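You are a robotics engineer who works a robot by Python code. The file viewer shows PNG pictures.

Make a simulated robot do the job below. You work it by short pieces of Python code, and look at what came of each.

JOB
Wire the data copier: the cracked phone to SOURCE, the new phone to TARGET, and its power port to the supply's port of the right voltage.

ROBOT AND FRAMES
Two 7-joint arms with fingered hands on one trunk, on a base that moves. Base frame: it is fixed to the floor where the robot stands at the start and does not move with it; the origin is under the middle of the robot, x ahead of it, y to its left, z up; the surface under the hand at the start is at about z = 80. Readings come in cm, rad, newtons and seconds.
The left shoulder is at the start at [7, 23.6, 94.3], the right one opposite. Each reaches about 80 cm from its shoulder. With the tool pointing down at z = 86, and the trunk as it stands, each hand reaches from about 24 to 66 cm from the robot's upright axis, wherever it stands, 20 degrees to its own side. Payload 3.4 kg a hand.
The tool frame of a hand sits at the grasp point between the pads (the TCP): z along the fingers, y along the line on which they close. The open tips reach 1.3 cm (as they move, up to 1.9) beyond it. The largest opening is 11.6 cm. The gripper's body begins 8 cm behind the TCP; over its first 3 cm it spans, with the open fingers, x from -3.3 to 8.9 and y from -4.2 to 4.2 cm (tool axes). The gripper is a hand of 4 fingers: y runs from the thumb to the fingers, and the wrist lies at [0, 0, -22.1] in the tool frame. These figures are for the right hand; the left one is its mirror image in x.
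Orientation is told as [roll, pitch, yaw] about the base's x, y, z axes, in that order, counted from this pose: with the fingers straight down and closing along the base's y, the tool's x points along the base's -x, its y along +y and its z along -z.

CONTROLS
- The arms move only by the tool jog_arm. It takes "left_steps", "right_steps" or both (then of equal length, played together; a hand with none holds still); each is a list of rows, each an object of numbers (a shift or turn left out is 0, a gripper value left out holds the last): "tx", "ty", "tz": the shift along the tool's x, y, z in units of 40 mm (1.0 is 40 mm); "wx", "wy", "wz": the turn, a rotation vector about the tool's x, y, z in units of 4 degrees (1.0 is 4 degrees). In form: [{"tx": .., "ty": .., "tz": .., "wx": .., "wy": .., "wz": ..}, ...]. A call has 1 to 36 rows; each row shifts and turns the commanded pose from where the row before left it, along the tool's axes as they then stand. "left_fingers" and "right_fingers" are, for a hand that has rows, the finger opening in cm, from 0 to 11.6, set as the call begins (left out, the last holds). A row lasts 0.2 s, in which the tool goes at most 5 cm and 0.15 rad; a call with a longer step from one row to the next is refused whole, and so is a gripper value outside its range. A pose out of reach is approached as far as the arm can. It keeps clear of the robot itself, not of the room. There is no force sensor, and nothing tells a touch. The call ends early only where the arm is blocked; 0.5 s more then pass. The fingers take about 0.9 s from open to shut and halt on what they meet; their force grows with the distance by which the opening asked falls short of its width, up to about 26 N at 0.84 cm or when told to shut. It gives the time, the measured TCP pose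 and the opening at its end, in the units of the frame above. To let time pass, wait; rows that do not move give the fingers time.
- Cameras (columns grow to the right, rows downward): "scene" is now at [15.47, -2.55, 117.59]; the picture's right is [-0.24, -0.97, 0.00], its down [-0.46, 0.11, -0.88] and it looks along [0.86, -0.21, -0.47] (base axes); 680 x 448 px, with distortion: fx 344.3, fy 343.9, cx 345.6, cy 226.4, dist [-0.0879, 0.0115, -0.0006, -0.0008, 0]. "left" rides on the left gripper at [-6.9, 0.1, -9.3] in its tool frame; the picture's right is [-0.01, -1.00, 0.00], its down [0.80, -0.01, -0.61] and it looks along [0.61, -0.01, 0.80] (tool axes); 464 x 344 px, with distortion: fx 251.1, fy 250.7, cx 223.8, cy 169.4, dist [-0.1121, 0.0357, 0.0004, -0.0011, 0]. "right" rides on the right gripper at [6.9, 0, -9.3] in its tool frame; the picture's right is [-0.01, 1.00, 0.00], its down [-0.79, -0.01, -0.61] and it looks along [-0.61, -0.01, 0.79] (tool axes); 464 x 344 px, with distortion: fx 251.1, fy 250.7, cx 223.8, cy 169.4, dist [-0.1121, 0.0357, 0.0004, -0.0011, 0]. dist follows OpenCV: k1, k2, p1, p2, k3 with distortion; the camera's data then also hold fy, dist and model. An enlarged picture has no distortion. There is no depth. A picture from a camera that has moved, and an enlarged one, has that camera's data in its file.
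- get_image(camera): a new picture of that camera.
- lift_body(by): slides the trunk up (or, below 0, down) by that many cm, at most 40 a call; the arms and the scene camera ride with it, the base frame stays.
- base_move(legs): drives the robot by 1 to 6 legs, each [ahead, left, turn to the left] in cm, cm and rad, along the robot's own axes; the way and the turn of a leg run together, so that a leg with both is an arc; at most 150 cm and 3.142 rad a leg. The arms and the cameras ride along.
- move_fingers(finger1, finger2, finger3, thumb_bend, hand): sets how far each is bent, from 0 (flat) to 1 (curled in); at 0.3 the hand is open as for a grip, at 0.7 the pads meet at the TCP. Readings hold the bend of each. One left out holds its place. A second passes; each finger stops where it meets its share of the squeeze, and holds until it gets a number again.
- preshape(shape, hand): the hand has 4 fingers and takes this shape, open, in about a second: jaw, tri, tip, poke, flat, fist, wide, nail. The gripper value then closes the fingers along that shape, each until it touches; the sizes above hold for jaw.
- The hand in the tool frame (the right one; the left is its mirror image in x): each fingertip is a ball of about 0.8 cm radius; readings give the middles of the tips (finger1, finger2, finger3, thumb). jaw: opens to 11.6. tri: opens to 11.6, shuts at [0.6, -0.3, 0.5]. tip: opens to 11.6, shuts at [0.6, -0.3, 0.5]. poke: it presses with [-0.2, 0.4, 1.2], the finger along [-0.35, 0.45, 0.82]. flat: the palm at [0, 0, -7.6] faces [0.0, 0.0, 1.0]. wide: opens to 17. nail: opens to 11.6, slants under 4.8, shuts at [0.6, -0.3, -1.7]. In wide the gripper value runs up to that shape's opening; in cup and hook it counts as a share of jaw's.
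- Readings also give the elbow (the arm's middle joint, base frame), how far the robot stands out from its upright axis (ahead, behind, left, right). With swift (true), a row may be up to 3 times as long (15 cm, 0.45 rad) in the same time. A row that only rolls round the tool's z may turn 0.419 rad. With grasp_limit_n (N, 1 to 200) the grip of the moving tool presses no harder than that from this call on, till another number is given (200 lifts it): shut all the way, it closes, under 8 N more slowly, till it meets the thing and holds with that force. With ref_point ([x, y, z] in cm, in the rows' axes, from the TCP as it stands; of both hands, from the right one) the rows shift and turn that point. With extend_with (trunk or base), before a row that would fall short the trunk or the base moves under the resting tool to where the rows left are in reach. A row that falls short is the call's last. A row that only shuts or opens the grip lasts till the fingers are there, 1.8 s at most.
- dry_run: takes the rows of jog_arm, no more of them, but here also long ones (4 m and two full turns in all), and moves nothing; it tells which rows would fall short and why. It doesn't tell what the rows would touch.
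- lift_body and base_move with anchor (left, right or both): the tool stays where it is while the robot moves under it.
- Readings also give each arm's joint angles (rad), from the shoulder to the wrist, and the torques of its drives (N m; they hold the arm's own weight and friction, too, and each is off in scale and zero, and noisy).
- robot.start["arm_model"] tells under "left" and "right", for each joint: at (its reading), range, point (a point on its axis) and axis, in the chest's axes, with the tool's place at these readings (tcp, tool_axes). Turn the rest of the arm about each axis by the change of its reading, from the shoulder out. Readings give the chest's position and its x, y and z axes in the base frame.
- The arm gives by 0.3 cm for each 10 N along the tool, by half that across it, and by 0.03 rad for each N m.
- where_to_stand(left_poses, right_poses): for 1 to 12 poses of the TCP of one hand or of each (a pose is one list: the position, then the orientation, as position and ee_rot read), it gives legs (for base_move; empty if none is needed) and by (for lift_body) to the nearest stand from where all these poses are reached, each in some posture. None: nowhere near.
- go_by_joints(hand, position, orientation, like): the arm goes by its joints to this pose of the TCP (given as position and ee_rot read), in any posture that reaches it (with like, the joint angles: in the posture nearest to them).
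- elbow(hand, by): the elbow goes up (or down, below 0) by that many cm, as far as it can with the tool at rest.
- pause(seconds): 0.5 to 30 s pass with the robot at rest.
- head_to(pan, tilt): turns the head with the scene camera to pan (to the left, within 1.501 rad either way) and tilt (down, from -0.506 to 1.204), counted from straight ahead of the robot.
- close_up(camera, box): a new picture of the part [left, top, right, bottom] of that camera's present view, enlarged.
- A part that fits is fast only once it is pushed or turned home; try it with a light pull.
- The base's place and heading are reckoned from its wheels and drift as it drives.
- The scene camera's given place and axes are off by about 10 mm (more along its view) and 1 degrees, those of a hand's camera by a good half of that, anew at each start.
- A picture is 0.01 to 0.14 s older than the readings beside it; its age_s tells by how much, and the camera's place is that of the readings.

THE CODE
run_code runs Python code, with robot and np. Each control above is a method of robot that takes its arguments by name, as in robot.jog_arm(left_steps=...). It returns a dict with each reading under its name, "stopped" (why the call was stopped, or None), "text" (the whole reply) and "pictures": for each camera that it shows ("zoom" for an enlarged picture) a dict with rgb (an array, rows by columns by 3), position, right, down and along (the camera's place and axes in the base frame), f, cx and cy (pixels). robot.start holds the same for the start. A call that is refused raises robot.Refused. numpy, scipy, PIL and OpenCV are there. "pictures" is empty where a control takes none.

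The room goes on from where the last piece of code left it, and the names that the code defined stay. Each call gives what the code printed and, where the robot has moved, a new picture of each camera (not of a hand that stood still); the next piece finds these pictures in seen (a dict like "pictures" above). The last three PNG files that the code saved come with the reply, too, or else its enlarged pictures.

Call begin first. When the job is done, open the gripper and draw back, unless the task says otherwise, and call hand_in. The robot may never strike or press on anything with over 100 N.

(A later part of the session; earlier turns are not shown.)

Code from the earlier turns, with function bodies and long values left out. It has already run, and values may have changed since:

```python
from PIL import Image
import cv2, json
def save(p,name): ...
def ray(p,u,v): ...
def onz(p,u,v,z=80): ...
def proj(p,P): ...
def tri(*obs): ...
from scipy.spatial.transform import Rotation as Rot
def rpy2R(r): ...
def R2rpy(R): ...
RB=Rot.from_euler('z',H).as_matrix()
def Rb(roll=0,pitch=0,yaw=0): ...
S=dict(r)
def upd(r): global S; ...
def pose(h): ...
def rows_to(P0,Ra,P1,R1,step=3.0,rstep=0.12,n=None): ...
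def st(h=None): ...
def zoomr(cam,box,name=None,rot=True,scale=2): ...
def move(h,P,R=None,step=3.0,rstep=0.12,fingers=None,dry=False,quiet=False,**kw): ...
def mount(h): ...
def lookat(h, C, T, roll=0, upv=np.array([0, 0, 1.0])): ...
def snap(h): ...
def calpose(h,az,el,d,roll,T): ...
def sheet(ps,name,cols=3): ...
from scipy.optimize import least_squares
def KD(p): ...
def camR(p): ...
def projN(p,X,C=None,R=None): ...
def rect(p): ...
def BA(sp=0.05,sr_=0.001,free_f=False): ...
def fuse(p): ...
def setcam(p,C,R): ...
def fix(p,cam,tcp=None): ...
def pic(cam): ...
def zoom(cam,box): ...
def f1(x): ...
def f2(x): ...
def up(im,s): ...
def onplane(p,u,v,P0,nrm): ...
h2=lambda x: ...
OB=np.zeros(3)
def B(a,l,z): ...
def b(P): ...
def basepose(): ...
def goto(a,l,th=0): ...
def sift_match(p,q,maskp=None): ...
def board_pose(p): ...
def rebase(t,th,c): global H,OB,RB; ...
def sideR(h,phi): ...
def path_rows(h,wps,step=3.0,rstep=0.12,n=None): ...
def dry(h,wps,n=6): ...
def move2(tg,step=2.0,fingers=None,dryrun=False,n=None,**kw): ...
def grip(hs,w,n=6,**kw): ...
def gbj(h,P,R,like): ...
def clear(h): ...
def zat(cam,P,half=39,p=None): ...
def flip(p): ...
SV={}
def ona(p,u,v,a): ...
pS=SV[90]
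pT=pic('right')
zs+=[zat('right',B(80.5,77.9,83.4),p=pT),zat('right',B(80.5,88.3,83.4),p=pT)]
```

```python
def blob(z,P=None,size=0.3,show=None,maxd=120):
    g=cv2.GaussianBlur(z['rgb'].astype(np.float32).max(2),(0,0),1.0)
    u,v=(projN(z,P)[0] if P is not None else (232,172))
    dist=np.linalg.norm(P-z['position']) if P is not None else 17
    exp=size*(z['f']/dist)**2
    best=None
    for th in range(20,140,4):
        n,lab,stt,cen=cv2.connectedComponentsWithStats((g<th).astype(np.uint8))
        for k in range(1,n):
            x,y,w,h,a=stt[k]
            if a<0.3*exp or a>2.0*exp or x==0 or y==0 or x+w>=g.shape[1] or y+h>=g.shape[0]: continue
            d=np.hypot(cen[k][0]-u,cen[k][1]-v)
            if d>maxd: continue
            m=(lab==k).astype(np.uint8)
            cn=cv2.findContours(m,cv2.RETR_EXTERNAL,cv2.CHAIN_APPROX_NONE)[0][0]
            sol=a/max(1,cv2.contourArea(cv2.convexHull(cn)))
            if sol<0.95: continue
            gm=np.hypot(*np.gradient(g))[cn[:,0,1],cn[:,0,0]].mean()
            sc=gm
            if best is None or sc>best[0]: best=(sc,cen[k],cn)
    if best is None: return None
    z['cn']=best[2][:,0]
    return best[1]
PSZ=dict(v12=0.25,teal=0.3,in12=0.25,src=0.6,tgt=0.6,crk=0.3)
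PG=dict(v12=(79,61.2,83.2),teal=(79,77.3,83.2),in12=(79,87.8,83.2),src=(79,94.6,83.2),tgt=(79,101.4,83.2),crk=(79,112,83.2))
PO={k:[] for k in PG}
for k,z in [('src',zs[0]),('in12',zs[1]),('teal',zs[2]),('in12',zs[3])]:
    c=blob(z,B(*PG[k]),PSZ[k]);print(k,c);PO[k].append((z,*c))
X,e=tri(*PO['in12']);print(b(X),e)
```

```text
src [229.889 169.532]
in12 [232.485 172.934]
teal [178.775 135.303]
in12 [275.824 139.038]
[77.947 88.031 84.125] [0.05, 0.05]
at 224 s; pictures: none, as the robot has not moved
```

```python
PG={k:(78,v[1]+0.2,84.1) for k,v in PG.items()}
def survey(cam,keys):
    upd(robot.pause(seconds=0.5))
    p=pic(cam);ims=[]
    for k in keys:
        P=B(*PG[k]);u,v=projN(p,P)[0]
        if not(125<u<335 and 30<v<310): continue
        z=zat(cam,P,p=p);c=blob(z,P,PSZ[k])
        im=z['rgb'].copy()
        if c is not None:
            PO[k].append((z,*c));cv2.polylines(im,[z['cn']],True,(255,0,0),1)
        ims.append(cv2.resize(im[::-1,::-1],None,fx=.6,fy=.6))
    return ims
ims=[]
for a,l,z_,pt in [(70,91,84,-8),(73,91,91,0),(73,84,90,0),(70,81,86,0),(70,73,84,-8),(74,76,91,0),(70,66,84,-8),(73,62,91,0),(70,57,85,-5)]:
    move('right',B(a,l,z_),Rb(0,pt,0),step=2)
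    ims+=survey('right',['v12','teal','in12','src']);print(clear('right'),end=' ')
sheet(ims,'a.png',6)
for k in PO:
    if len(PO[k])>1:
        X,e=tri(*PO[k]);print(k,b(X),e)
```

```text
9.9 15.4 16.3 13.2 10.8 17.8 10.5 17.0 11.8 v12 [77.94  61.573 84.088] [0.01, 0.01, 0.02]
teal [78.089 77.746 84.017] [0.06, 0.02, 0.06, 0.03, 0.01]
in12 [78.048 88.076 84.051] [0.06, 0.07, 0.05, 0.02, 0.06, 0.05]
src [78.018 94.245 84.053] [0.05, 0.05, 0.01]
at 243 s; pictures: scene, right, a.png
```

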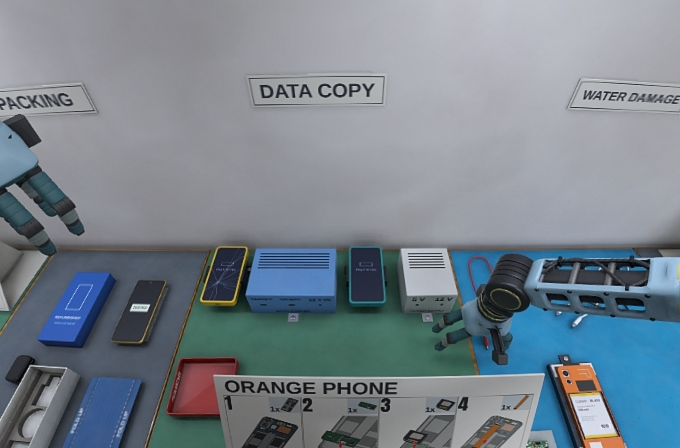

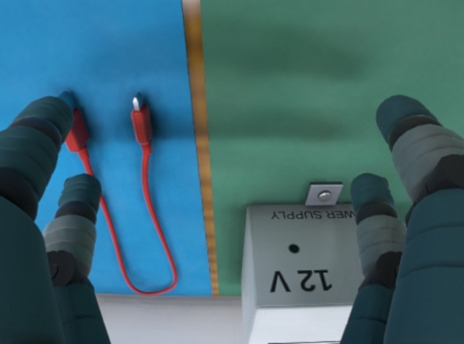

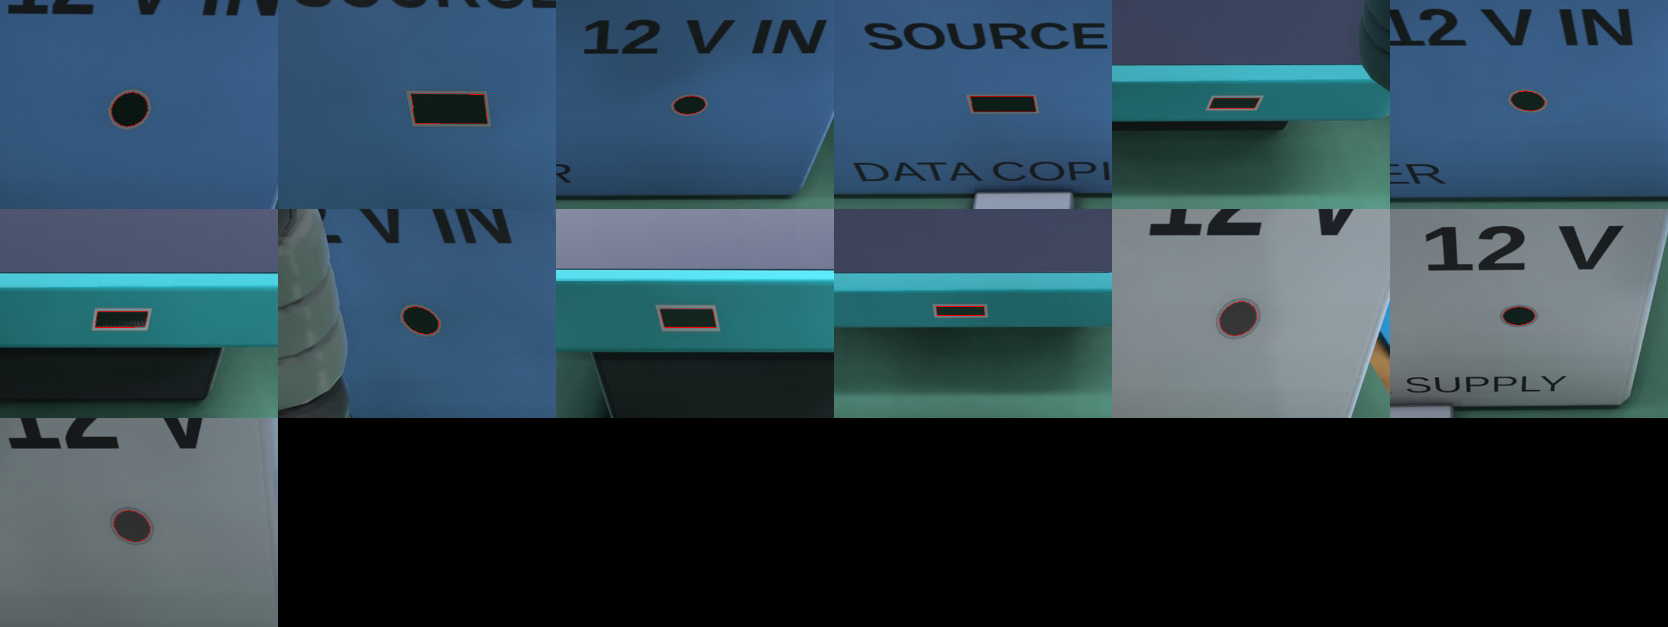

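```python
for k in ['v12','teal','in12','src']:
    X,e=tri(*PO[k]);PG[k]=(78.03,b(X)[1],84.05)
    z=PO[k][0][0];Q=np.array([b(ona(z,u,v,78.03)) for u,v in z['cn']]);print(k,np.ptp(Q,axis=0))
PG['tgt']=(78.03,100.42,84.05);PG['crk']=(78.03,110.8,84.05)
p=pic('right')
print('supply bottom edge',b(ona(p,280,205.3,78.03)),b(ona(SV[90],230,192.3,78.03)))
move('right',B(70,50,100),Rb(),step=2)
ims=[]
for sh,ws in [('tip',[3,1.2]),('tri',[3,1.2]),('nail',[3,1.2])]:
    upd(robot.preshape(shape=sh,hand='right'))
    for w in ws:
        print(sh,w,end=' ');grip('right',w,n=5)
        ims.append(flip(pic('right')))
        z=zat('scene',pose('right')[0]+[0,0,4],half=70);ims.append(cv2.resize(z['rgb'],(520,344))[:,28:492])
sheet(ims,'a.png',4)
```

```text
v12 [0.    0.683 0.657]
teal [0.    0.968 0.365]
in12 [0.    0.68  0.674]
src [0.    1.341 0.565]
supply bottom edge [78.03  61.256 80.394] [78.03  90.197 80.119]
tip 3 right width 2.98 [[1.86, 2.35, 0.57], [-1.94, 2.28, 0.5], [-1.89, -2.27, 0.38], [1.86, -2.31, 0.55]] [0.6, 0.6, 0.6, 0.6]
tip 1.2 right width 1.12 [[1.95, 1.44, 0.4], [-1.94, 1.32, 0.47], [-1.89, -1.46, 0.58], [1.89, -1.39, 0.48]] [0.66, 0.66, 0.66, 0.66]
tri 3 right width 3.08 [[1.93, 2.2, 0.36], [-1.93, 2.28, 0.52], [-1.84, -2.18, 0.4], [1.82, -2.29, 0.39]] [0.6, 0.59, 0.6, 0.59]
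tri 1.2 right width 1.16 [[1.88, 1.34, 0.41], [-1.9, 1.4, 0.48], [-1.9, -1.34, 0.45], [1.9, -1.42, 0.54]] [0.66, 0.66, 0.66, 0.66]
nail 3 right width 2.98 [[1.99, 2.27, -1.69], [-1.89, 2.31, -1.64], [-1.86, -2.29, -1.64], [1.9, -2.27, -1.78]] [0.63, 0.64, 0.64, 0.48]
nail 1.2 right width 1.19 [[1.93, 1.47, -1.81], [-1.89, 1.38, -1.67], [-1.9, -1.34, -1.73], [1.87, -1.37, -1.78]] [0.71, 0.72, 0.72, 0.48]
at 262 s; pictures: scene, right, a.png
```

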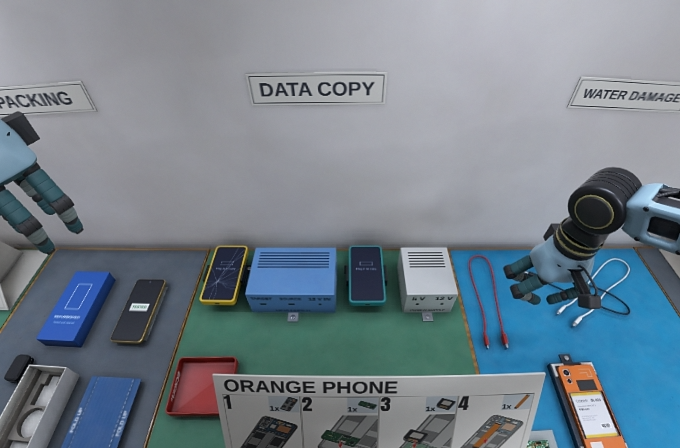

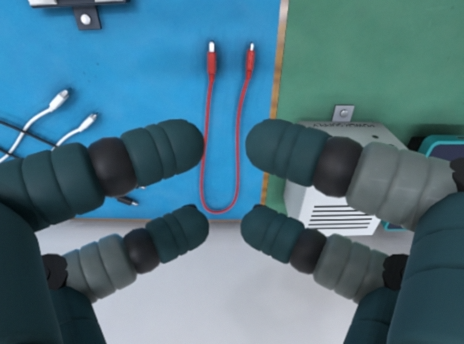

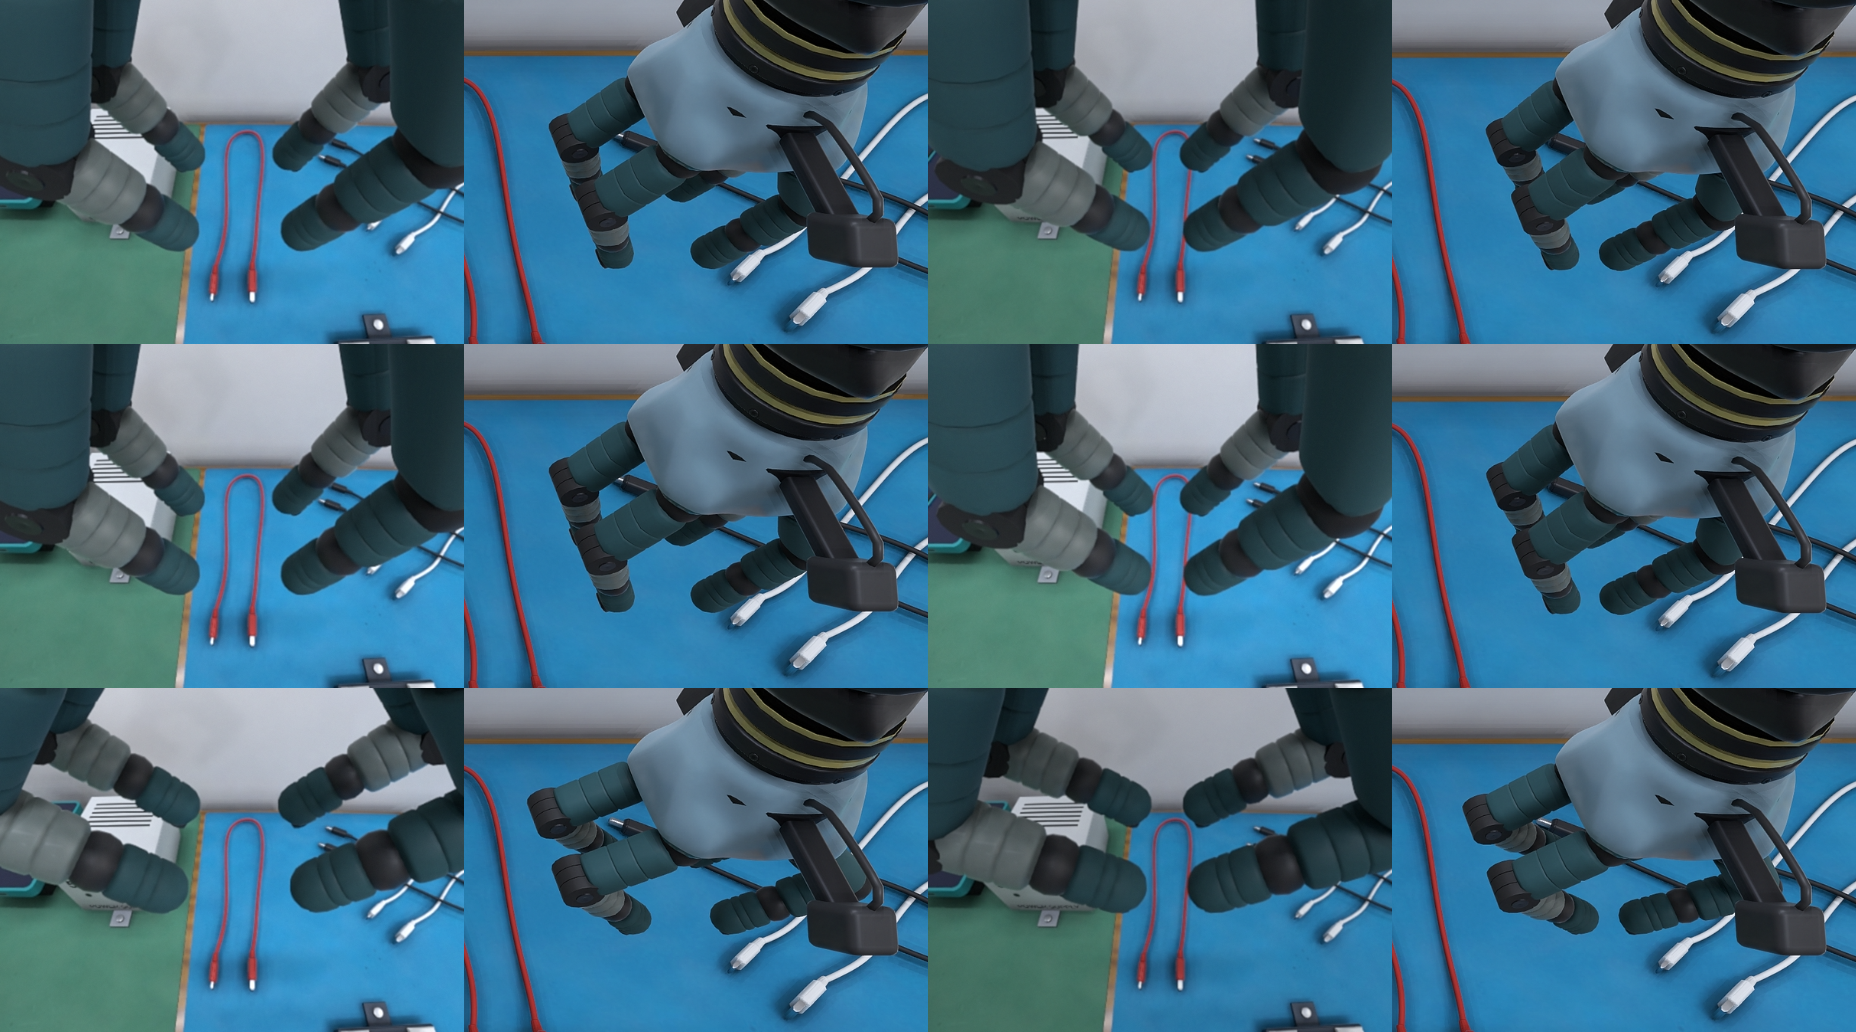

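```python
upd(robot.preshape(shape='jaw',hand='right'))
def grid(p,s=2,fl=False,step=50):
    im=up(p['rgb'],s).copy();Hh_,W_=p['rgb'].shape[:2]
    if fl: im=np.ascontiguousarray(im[::-1,::-1])
    for x in range(0,im.shape[1],100):
        cv2.line(im,(x,0),(x,8),(255,255,0),1)
    return im
move('right',B(72,51,88),Rb(0,20,0),step=2,fingers=11.6);upd(robot.pause(seconds=0.5))
v1=zat('right',B(70.3,50.7,80.7),half=60)
move('right',B(72,48,86),Rb(0,0,-50),step=2);upd(robot.pause(seconds=0.5));print(clear('right'))
v2=zat('right',B(70.3,50.7,80.7),half=60)
Image.fromarray(up(v1['rgb'],2)).save('a.png');Image.fromarray(up(v2['rgb'],2)).save('b.png')
st('right')
```

```text
17.8
right bench [72.159 47.852 85.92 ] rpy [  0.      0.286 -50.097] w 11.61 q [ 1.477  0.913 -2.143  1.431  1.611 -0.92  -0.178] elbow [ 49.382  38.146 126.35 ]
base [24.258 82.028] -0.004 chest z 129.86 t 267.9
at 268 s; pictures: scene, right, a.png, b.png
```

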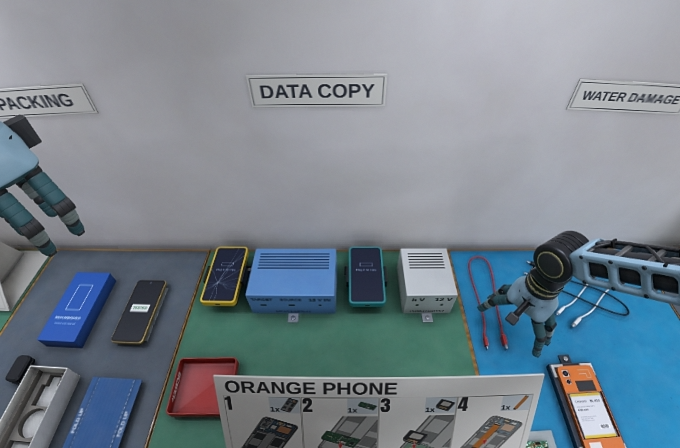

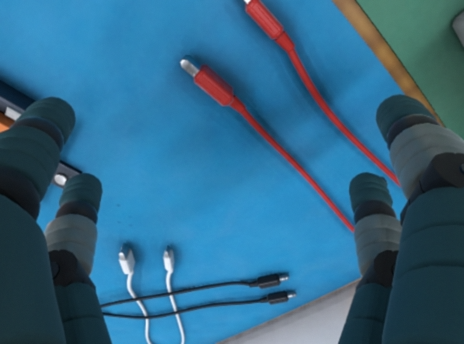

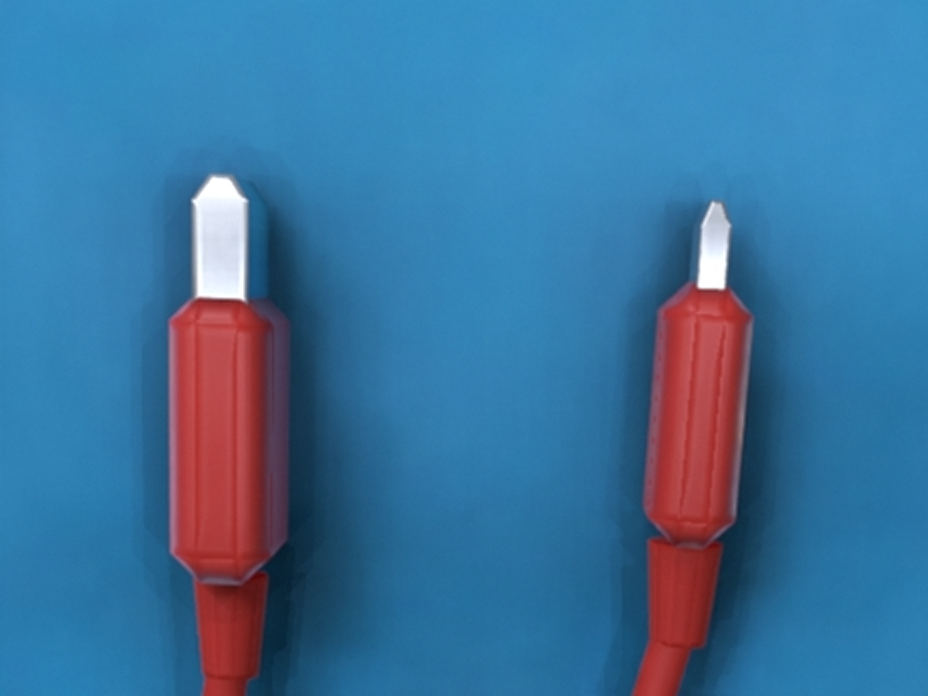

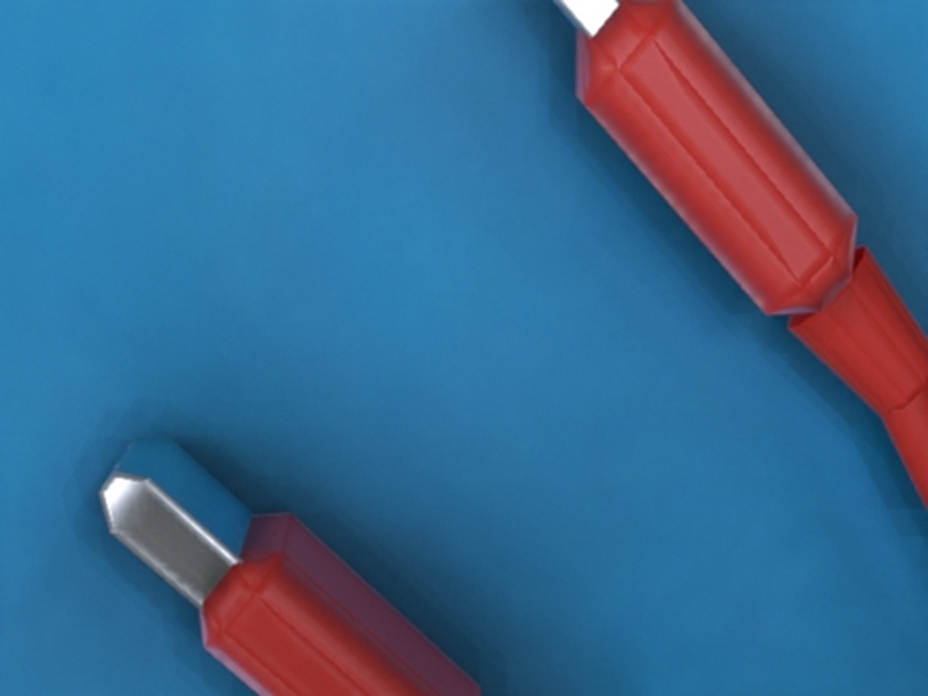

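```python
def T2(*o):
    X,e=tri(*[(p,h2(u),h2(v)) for p,u,v in o]);return b(X),e
print('C top front',T2((v1,712,321),(v2,636,52)),'C top back',T2((v1,694,523),(v2,815,268)))
print('A tab tip top',T2((v1,219,177),(v2,110,486)),'A tab root top',T2((v1,221,298),(v2,222,583)),'A top front',T2((v1,218,327),(v2,246,612)))
Z=lambda p,u,v,z: b(onz(p,h2(u),h2(v),z))
print('A',[Z(v1,u,v,z) for u,v,z in [(219,177,81.5),(192,200,81.5),(248,200,81.5),(221,298,81.5),(169,440,81.5),(268,440,81.5),(218,583,81.5),(232,677,81)]])
print('C',[Z(v1,u,v,z) for u,v,z in [(716,201,81.1),(702,228,81.1),(731,228,81.1),(711,289,81.1),(657,320,81.1),(753,320,81.1),(692,546,81.1),(675,645,80.8)]])
```

```text
C top front (array([69.971, 52.685, 81.551]), [0.02, 0.02]) C top back (array([71.609, 52.592, 81.411]), [0.02, 0.02])
A tab tip top (array([68.896, 48.786, 81.634]), [0.01, 0.01]) A tab root top (array([69.81 , 48.778, 81.733]), [0.01, 0.01]) A top front (array([70.03 , 48.769, 81.881]), [0.01, 0.01])
A [array([68.88, 48.76, 81.5 ]), array([69.053, 48.537, 81.5  ]), array([69.054, 48.984, 81.5  ]), array([69.805, 48.735, 81.5  ]), array([70.934, 48.254, 81.5  ]), array([70.933, 49.074, 81.5  ]), array([72.12 , 48.606, 81.5  ]), array([73.035, 48.608, 81.   ])]
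C [array([69.053, 52.745, 81.1  ]), array([69.262, 52.637, 81.1  ]), array([69.262, 52.873, 81.1  ]), array([69.741, 52.725, 81.1  ]), array([69.988, 52.285, 81.1  ]), array([69.988, 53.08 , 81.1  ]), array([71.859, 52.626, 81.1  ]), array([72.778, 52.525, 80.8  ])]
at 268 s; pictures: none, as the robot has not moved
```

```python
def fpose(h):
    return pic(h)['tcp']
def movef(h,P,R=None,step=2.0,rstep=0.12,fingers=None,**kw):
    P0,Ra=fpose(h)
    if R is None: R=Ra
    rows=rows_to(P0,Ra,np.array(P,float),R,step,rstep)
    a={h+'_steps':rows}
    if fingers is not None: a[h+'_fingers']=fingers
    r=upd(robot.jog_arm(**a,**kw))
    if r['stopped']: print('STOPPED',r['stopped'])
    return r
def rel(h,ds,**kw):
    # list of bench-frame shifts, one per row
    R=pose(h)[1];rows=[]
    for d in ds:
        t=R.T@(RB@np.array(d,float))/4;rows.append(dict(tx=float(t[0]),ty=float(t[1]),tz=float(t[2])))
    r=upd(robot.jog_arm(**{h+'_steps':rows},**kw))
    if r['stopped']: print('STOPPED',r['stopped'])
    return r
def tips(h):
    P,R=fpose(h);return np.array([b(P+R@np.array(t)) for t in S[h+'_fingertips']])
R=Rb()
move('right',B(69,54,88),R,fingers=3.0)
tp=np.array([-1.9,-2.3,0.48])
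movef('right',B(70.8,52.5,83.4)-R@tp,R,step=1)
print(tips('right'))
ims=[flip(zat('right',B(70.8,52.6,81.3),half=70))]
movef('right',B(70.8,52.5,82.15)-R@tp,R,step=0.3)
print(tips('right'))
ims.append(flip(zat('right',B(70.8,52.6,81.3),half=70)))
rel('right',[(0,0.15,0)]*4)
ims.append(flip(zat('right',B(70.8,52.6,81.3),half=70)))
rel('right',[(0,0.15,0)]*4)
ims.append(flip(zat('right',B(70.8,52.6,81.3),half=70)))
print(tips('right'))
sheet(ims,'a.png',2)
```

```text
[[67.234 56.874 83.414]
 [71.094 56.914 83.401]
 [71.036 52.334 83.384]
 [67.326 52.364 83.447]]
[[67.069 57.071 82.132]
 [70.929 57.068 82.148]
 [70.908 52.417 82.281]
 [67.11  52.56  82.166]]
[[66.927 58.499 82.024]
 [70.787 58.506 82.045]
 [70.639 53.707 82.077]
 [66.981 53.988 82.077]]
at 276 s; pictures: scene, right, a.png
```

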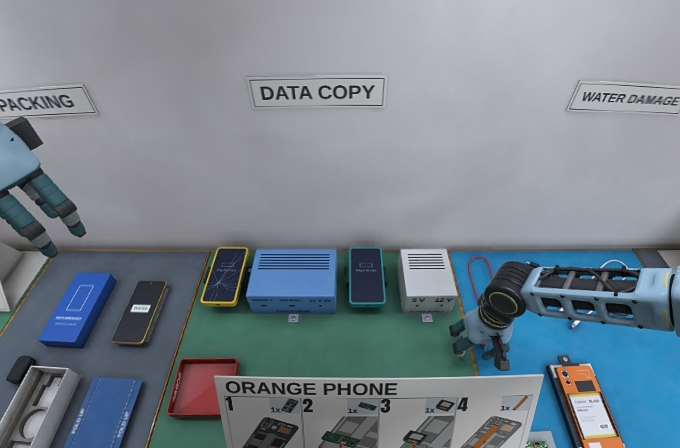

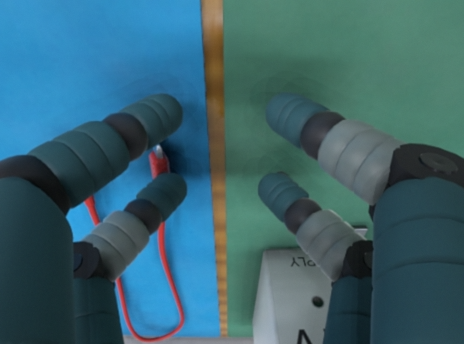

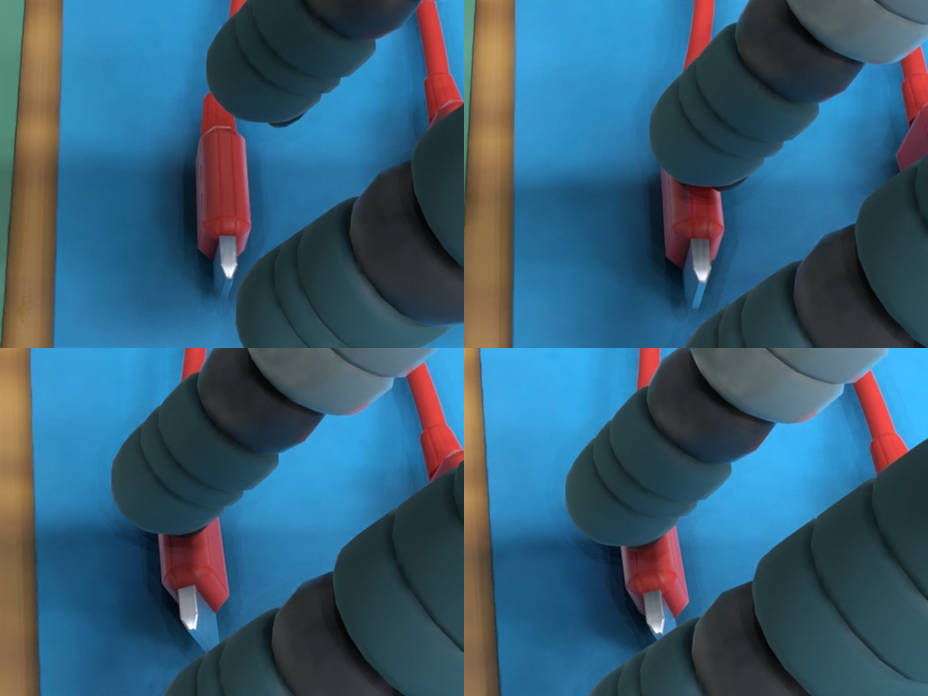

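```python
ims=[]
rel('right',[(0,0.12,-0.06)]*4);upd(robot.pause(seconds=0.5));print(tips('right')[2])
ims.append(flip(zat('right',B(70.8,53.2,81.),half=70)))
rel('right',[(0,0.1,-0.06)]*4);upd(robot.pause(seconds=0.5));print(tips('right')[2])
ims.append(flip(zat('right',B(70.8,53.2,81.),half=70)))
sheet(ims,'a.png',2)
```

```text
[70.756 54.391 81.747]
[70.845 54.829 81.44 ]
at 279 s; pictures: scene, right, a.png
```

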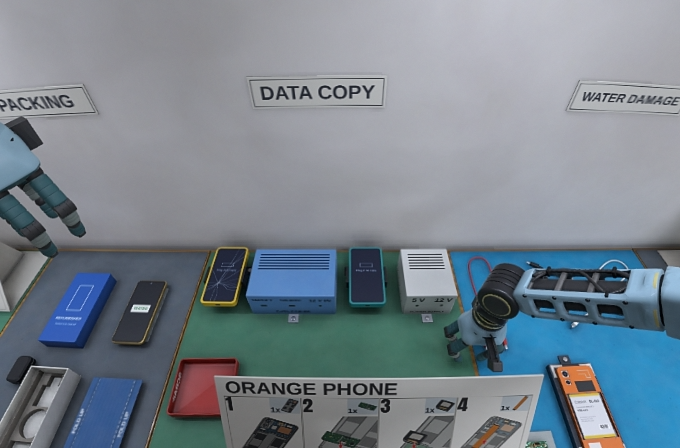

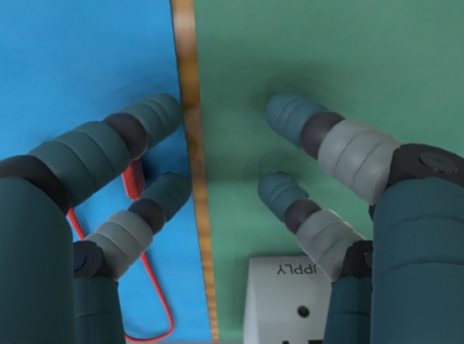

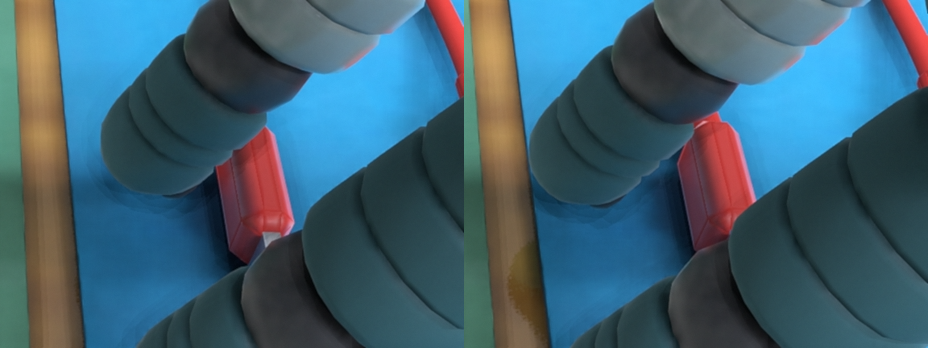

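```python
rel('right',[(0,0,0.6)]*5)
move('right',B(70,52.6,85.5),Rb(0,10,0),fingers=5);upd(robot.pause(seconds=0.5))
v1=zat('right',B(70.8,52,81),half=60)
Image.fromarray(up(v1['rgb'],2)).save('a.png')
def ortho(p,c,half=4,z=81.,res=100,ticks=True):
    # top view in bench axes: a up, l to the left
    n=int(2*half*res);g=(np.arange(n)+.5)/res-half
    L,A=np.meshgrid(c[1]-g,c[0]-g)
    X=np.stack([A,L,np.full_like(A,z)],-1)@RB.T+OB
    uv=projN(p,X).reshape(n,n,2).astype(np.float32)
    im=cv2.remap(p['rgb'],uv[...,0],uv[...,1],cv2.INTER_CUBIC)
    if ticks:
        stp=1 if half<8 else 5
        ov=im.copy()
        for a in range(int(np.ceil((c[0]-half)/stp))*stp,int(c[0]+half)+1,stp):
            y=int((c[0]+half-a)*res);cv2.line(ov,(0,y),(n,y),(255,255,0),1);cv2.putText(im,str(a),(2,y-2),0,0.5,(255,255,255),1);cv2.putText(ov,str(a),(2,y-2),0,0.5,(255,255,255),1)
        for l in range(int(np.ceil((c[1]-half)/stp))*stp,int(c[1]+half)+1,stp):
            x=int((c[1]+half-l)*res);cv2.line(ov,(x,0),(x,n),(255,255,0),1);cv2.putText(im,str(l),(x+2,14),0,0.5,(255,255,255),1);cv2.putText(ov,str(l),(x+2,14),0,0.5,(255,255,255),1)
        im=cv2.addWeighted(im,0.7,ov,0.3,0)
    return im
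Image.fromarray(ortho(v1,(71,52),3,81.4)).save('a.png')
```

```text
at 282 s; pictures: scene, right, a.png
```

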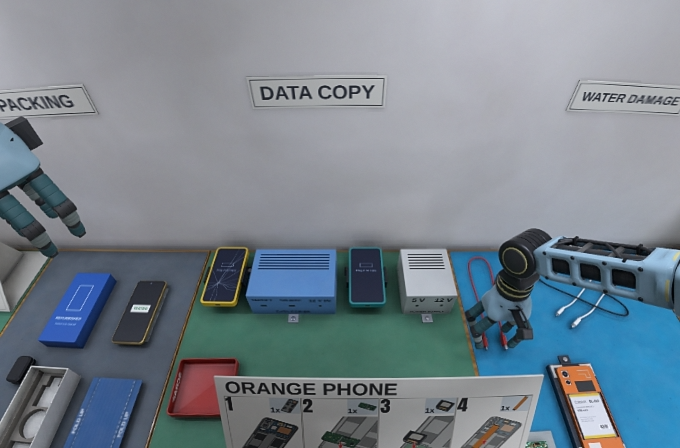

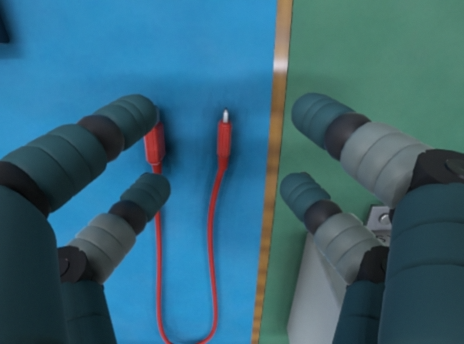

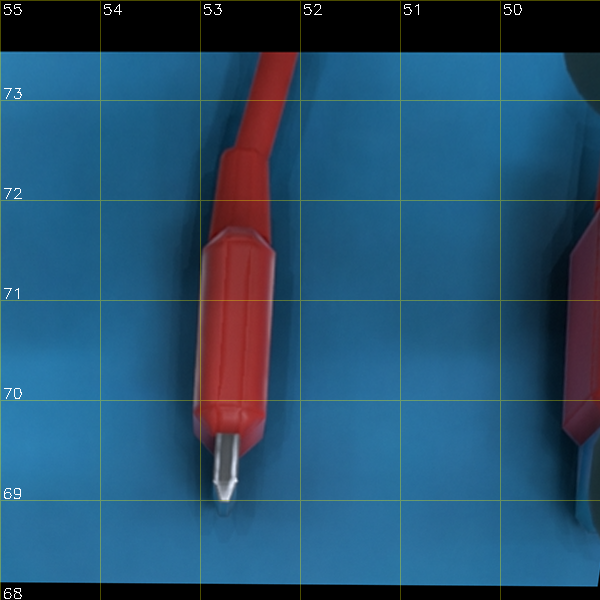

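```python
R=Rb()
move('right',B(68.8,53.5,84),R,fingers=3.0)
grip('right',3.0,n=3)
tp=np.array([-1.9,-2.3,0.48])
movef('right',B(70.7,51.1,81.45)-R@tp,R,step=0.4)
upd(robot.pause(seconds=0.5));t=tips('right')[2];print(t)
ims=[flip(zat('right',B(70.8,52.8,81.),half=70))]
rel('right',[((70.7-t[0])/3,(51.55-t[1])/3,(81.42-t[2])/3)]*3+[(0,0.13,0.055)]*5);upd(robot.pause(seconds=0.5));print(tips('right')[2])
ims.append(flip(zat('right',B(70.8,52.8,81.),half=70)))
rel('right',[(0,0.12,0.0)]*4);upd(robot.pause(seconds=0.5));print(tips('right')[2])
ims.append(flip(zat('right',B(70.8,52.8,81.),half=70)))
rel('right',[(0,0.12,0.0)]*4);upd(robot.pause(seconds=0.5));print(tips('right')[2])
ims.append(flip(zat('right',B(70.8,52.8,81.),half=70)))
sheet(ims,'a.png',2)
```

```text
right width 3.05 [[1.97, 2.27, 0.45], [-1.91, 2.15, 0.43], [-1.92, -2.22, 0.45], [1.93, -2.35, 0.5]] [0.6, 0.6, 0.6, 0.59]
[70.728 51.201 81.486]
[70.552 52.21  81.523]
[70.66  52.687 81.479]
[70.571 53.079 81.706]
at 293 s; pictures: scene, right, a.png
```

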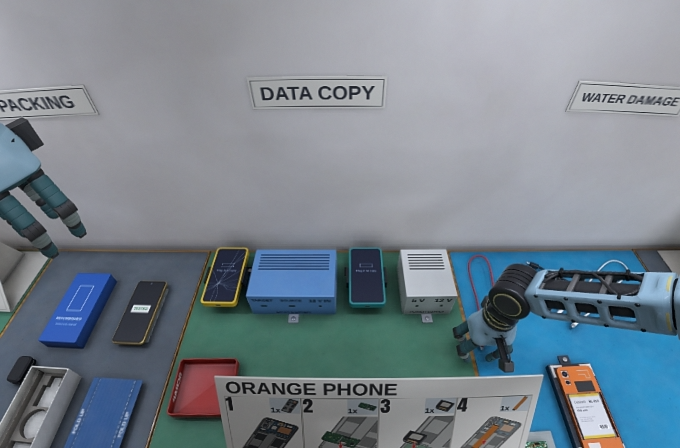

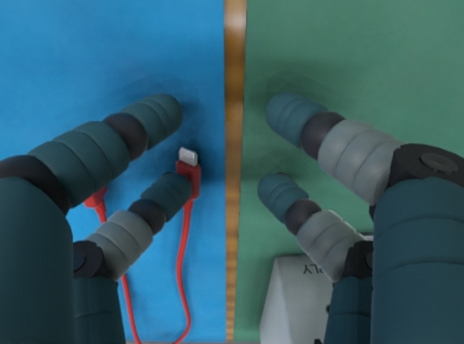

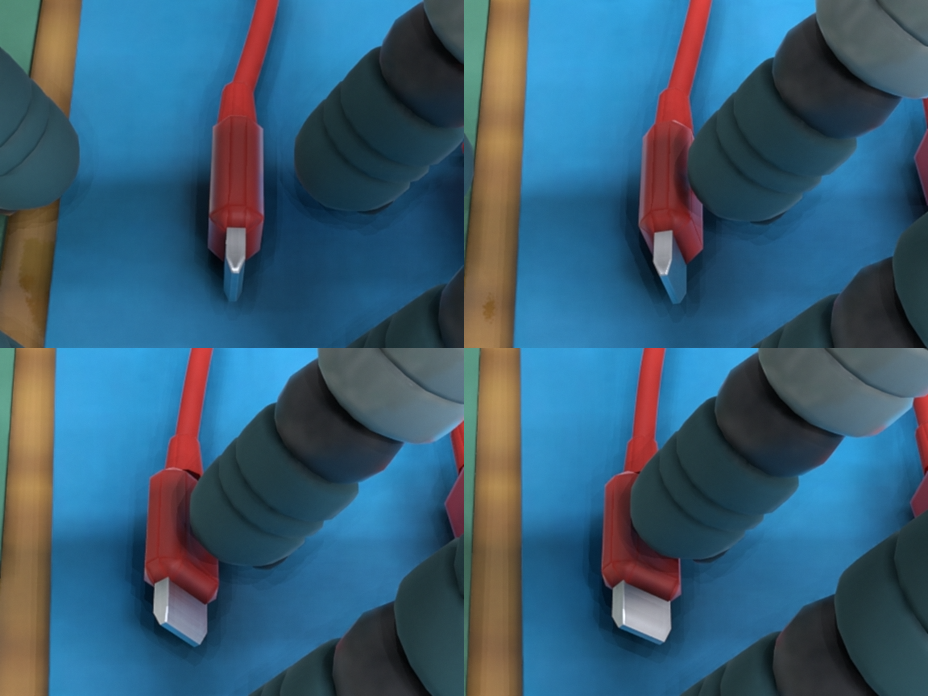

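```python
ims=[]
rel('right',[(0,0.12,-0.01)]*5);upd(robot.pause(seconds=1.5));print(tips('right')[2])
ims.append(flip(zat('right',B(70.8,53.3,81.),half=70)))
rel('right',[(0,0,0.1)]*5);upd(robot.pause(seconds=0.5));print(tips('right')[2])
ims.append(flip(zat('right',B(70.8,53.3,81.),half=70)))
rel('right',[(0,0,0.3)]*5);upd(robot.pause(seconds=1));print(tips('right')[2])
ims.append(flip(zat('right',B(70.8,53.3,81.),half=70)))
sheet(ims,'a.png',3)
```

```text
[70.382 53.716 81.69 ]
[70.541 53.825 82.066]
[70.516 53.737 83.607]
at 300 s; pictures: scene, right, a.png
```

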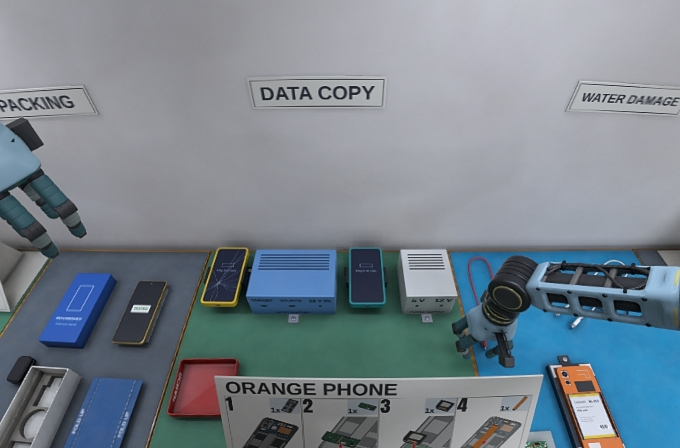

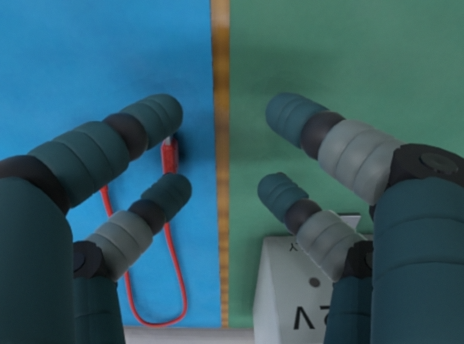

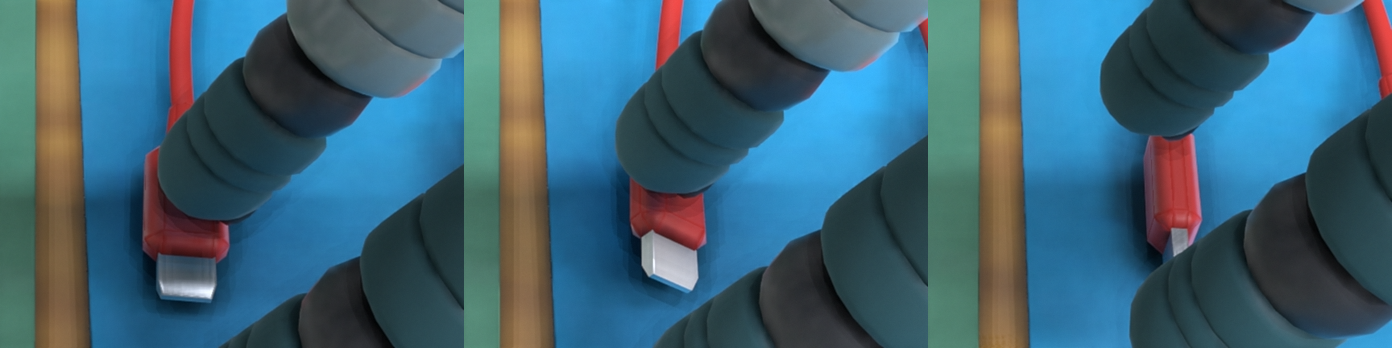

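```python
move('right',B(70,52,95),Rb(),fingers=1.2)
grip('right',1.2,n=4)
def toolview(p,x0,res=50):
    P,R=p['tcp']
    ys=np.arange(-8,8,1/res);zs_=np.arange(-9,3,1/res)
    Y,Zz=np.meshgrid(ys,zs_)
    X=np.stack([np.full_like(Y,x0),Y,Zz],-1)@R.T+P
    uv=projN(p,X).reshape(*Y.shape,2).astype(np.float32)
    im=cv2.remap(p['rgb'],uv[...,0],uv[...,1],cv2.INTER_CUBIC)
    im=np.clip(im*1.6,0,255).astype(np.uint8)
    for y in range(-8,8): cv2.line(im,((y+8)*res,0),((y+8)*res,im.shape[0]),(255,255,0),1);cv2.putText(im,str(y),((y+8)*res+2,12),0,0.45,(255,0,0),1)
    for z in range(-9,3): cv2.line(im,(0,(z+9)*res),(im.shape[1],(z+9)*res),(255,255,0),1);cv2.putText(im,str(z),(2,(z+9)*res-2),0,0.45,(255,0,0),1)
    return im
p=pic('right')
sheet([toolview(p,-1.9),toolview(p,1.9)],'a.png',2)
```

```text
right width 1.19 [[1.92, 1.48, 0.53], [-1.87, 1.48, 0.49], [-1.93, -1.32, 0.39], [1.87, -1.44, 0.39]] [0.66, 0.66, 0.66, 0.66]
at 303 s; pictures: scene, right, a.png
```

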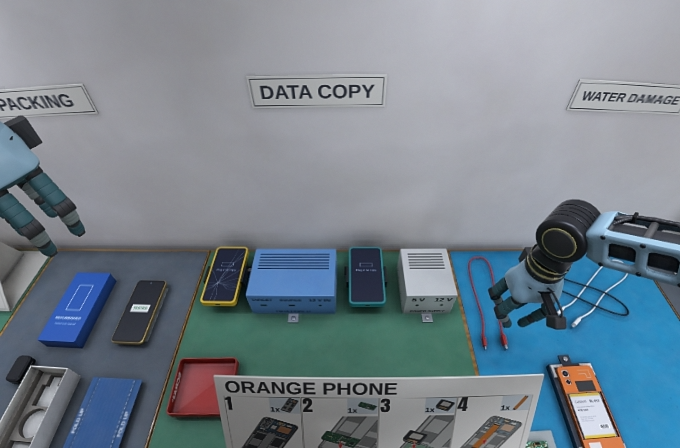

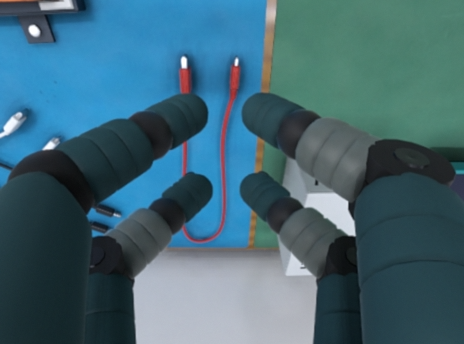

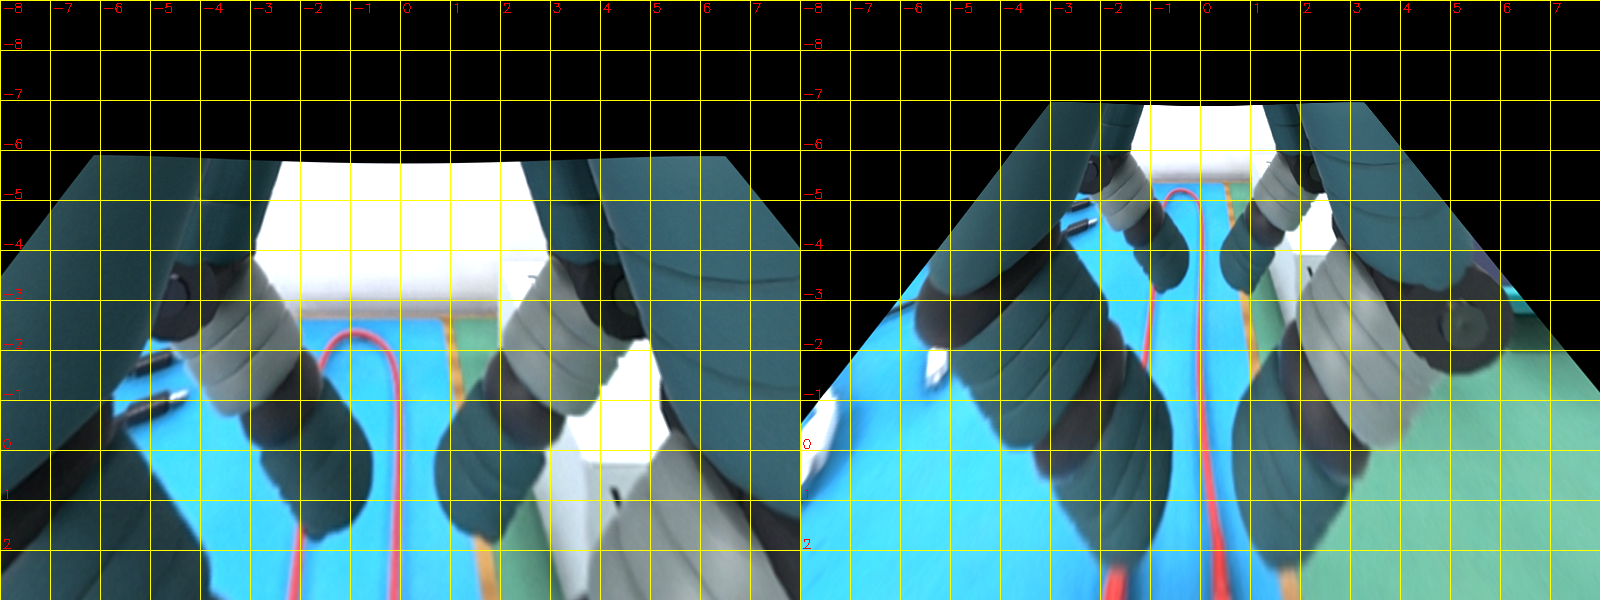

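```python
move('right',B(68.4,52.7,85),Rb(),fingers=2.6);upd(robot.pause(seconds=0.5))
v1=zat('right',B(70.8,52.6,81),half=50)
Image.fromarray(ortho(v1,(71,52.5),3,81.4)).save('a.png')
# own kinematics for planning
AM=robot.start['arm_model']
def fk(h,q,chest=None):
    m=AM[h];Rr=np.eye(3);t=np.zeros(3);pts=[]
    for i in range(7):
        ax=np.array(m['axis'][i]);ax=ax/np.linalg.norm(ax);pt=np.array(m['point'][i])
        pts.append(Rr@pt+t)
        Ri=Rot.from_rotvec(ax*(q[i]-m['at'][i])).as_matrix()
        t=t+Rr@(pt-Ri@pt);Rr=Rr@Ri
    P=Rr@np.array(m['tcp'])+t;R=Rr@np.array(m['tool_axes']).T
    C,A=(np.array(S['chest position']),np.array(S['chest axes']).T) if chest is None else chest
    return C+A@P,A@R,[C+A@x for x in pts]
for h in ['left','right']:
    P,R,pts=fk(h,S[h+'_joint angles']);print(P-pose(h)[0],Rot.from_matrix(R.T@pose(h)[1]).as_rotvec(),pts[3]-S[h+'_elbow'])
def ik(h,P,R,q0,chest=None):
    lo,hi=np.array(AM[h]['range']).T;q0=np.clip(q0,lo+1e-3,hi-1e-3)
    def f(q):
        p,r,_=fk(h,q,chest);return np.r_[p-P,20*Rot.from_matrix(r@R.T).as_rotvec(),0.15*(q-q0)]
    s=least_squares(f,q0,bounds=(lo,hi),max_nfev=60)
    return s.x,np.linalg.norm(s.fun[:6])
```

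```text
[-0.238  0.129  0.133] [-0.002 -0.003  0.001] [-0.267  0.116 -0.02 ]
[-0.239  0.098  0.243] [-0.002  0.001 -0.001] [0.029 0.283 0.195]
at 304 s; pictures: scene, right, a.png
```

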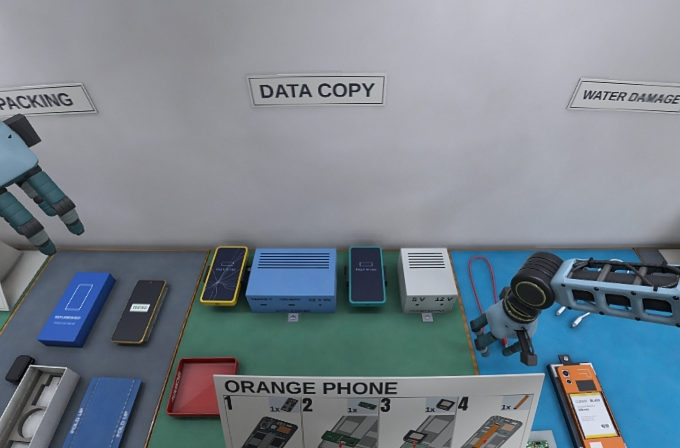

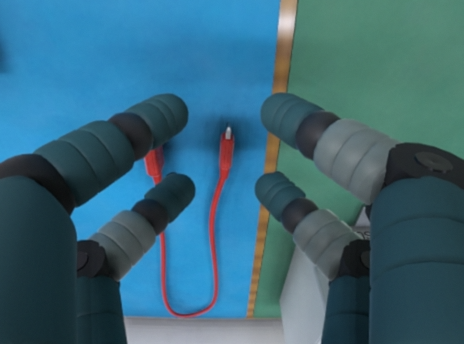

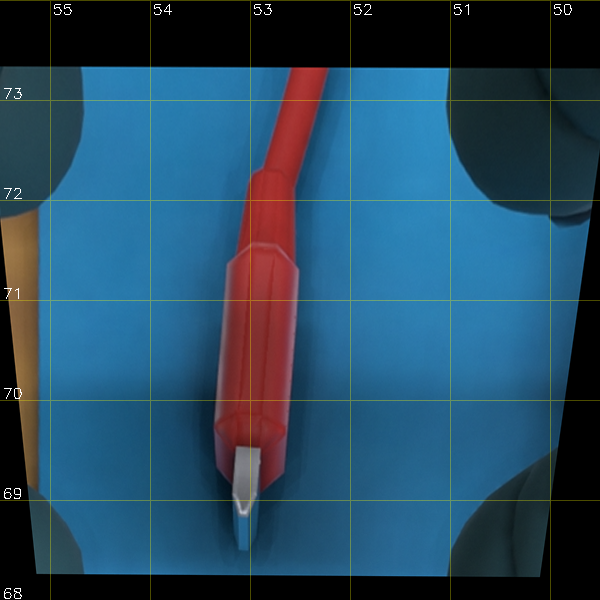

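```python
def settle(h,P,R,tol=0.08,n=3):
    for i in range(n):
        upd(robot.pause(seconds=0.5))
        P0,Ra=fpose(h)
        e=np.linalg.norm(P-P0);er=np.linalg.norm(Rot.from_matrix(Ra.T@R).as_rotvec())
        if e<tol and er<0.006: break
        upd(robot.jog_arm(**{h+'_steps':rows_to(P0,Ra,P,R,n=2)}))
    P0,Ra=fpose(h)
    print(h,'err',RB.T@(P0-P),np.degrees(RB.T@Rot.from_matrix(Ra@R.T).as_rotvec()))
    return P0,Ra
FP=np.array([-1.9,0,0.48])
R=Rb(0,0,-4.5);P=B(70.15,52.97,81.1)-R@FP
movef('right',P+[0,0,1.0],R,step=0.8,fingers=2.0);settle('right',P+[0,0,1.0],R,n=1)
movef('right',P,R,step=0.25);settle('right',P,R,n=2)
ims=[flip(zat('right',B(70.3,53,81),half=70))]
grip('right',0,n=8,grasp_limit_n=15)
ims.append(flip(zat('right',B(70.3,53,81),half=70)))
rel('right',[(0,0,0.5)]*8);upd(robot.pause(seconds=1))
ims.append(flip(zat('right',B(70.3,53,85),half=70)))
print(S['right_fingertips'],S['right_gripper_width'])
sheet(ims,'a.png',3)
```

```text
right err [-0.138  0.025 -0.032] [ 0.02  -0.183  0.041]
right err [ 0.016 -0.043 -0.076] [-0.072 -0.073  0.024]
right width 0.11 [[1.89, 0.6, 0.37], [-1.86, 0.71, 0.34], [-1.85, -1.0, 0.47], [1.83, -0.52, 0.29]] [0.71, 0.7, 0.68, 0.73]
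[[1.89, 0.6, 0.37], [-1.86, 0.71, 0.34], [-1.85, -1.0, 0.47], [1.83, -0.52, 0.29]] 0.11
at 316 s; pictures: scene, right, a.png
```

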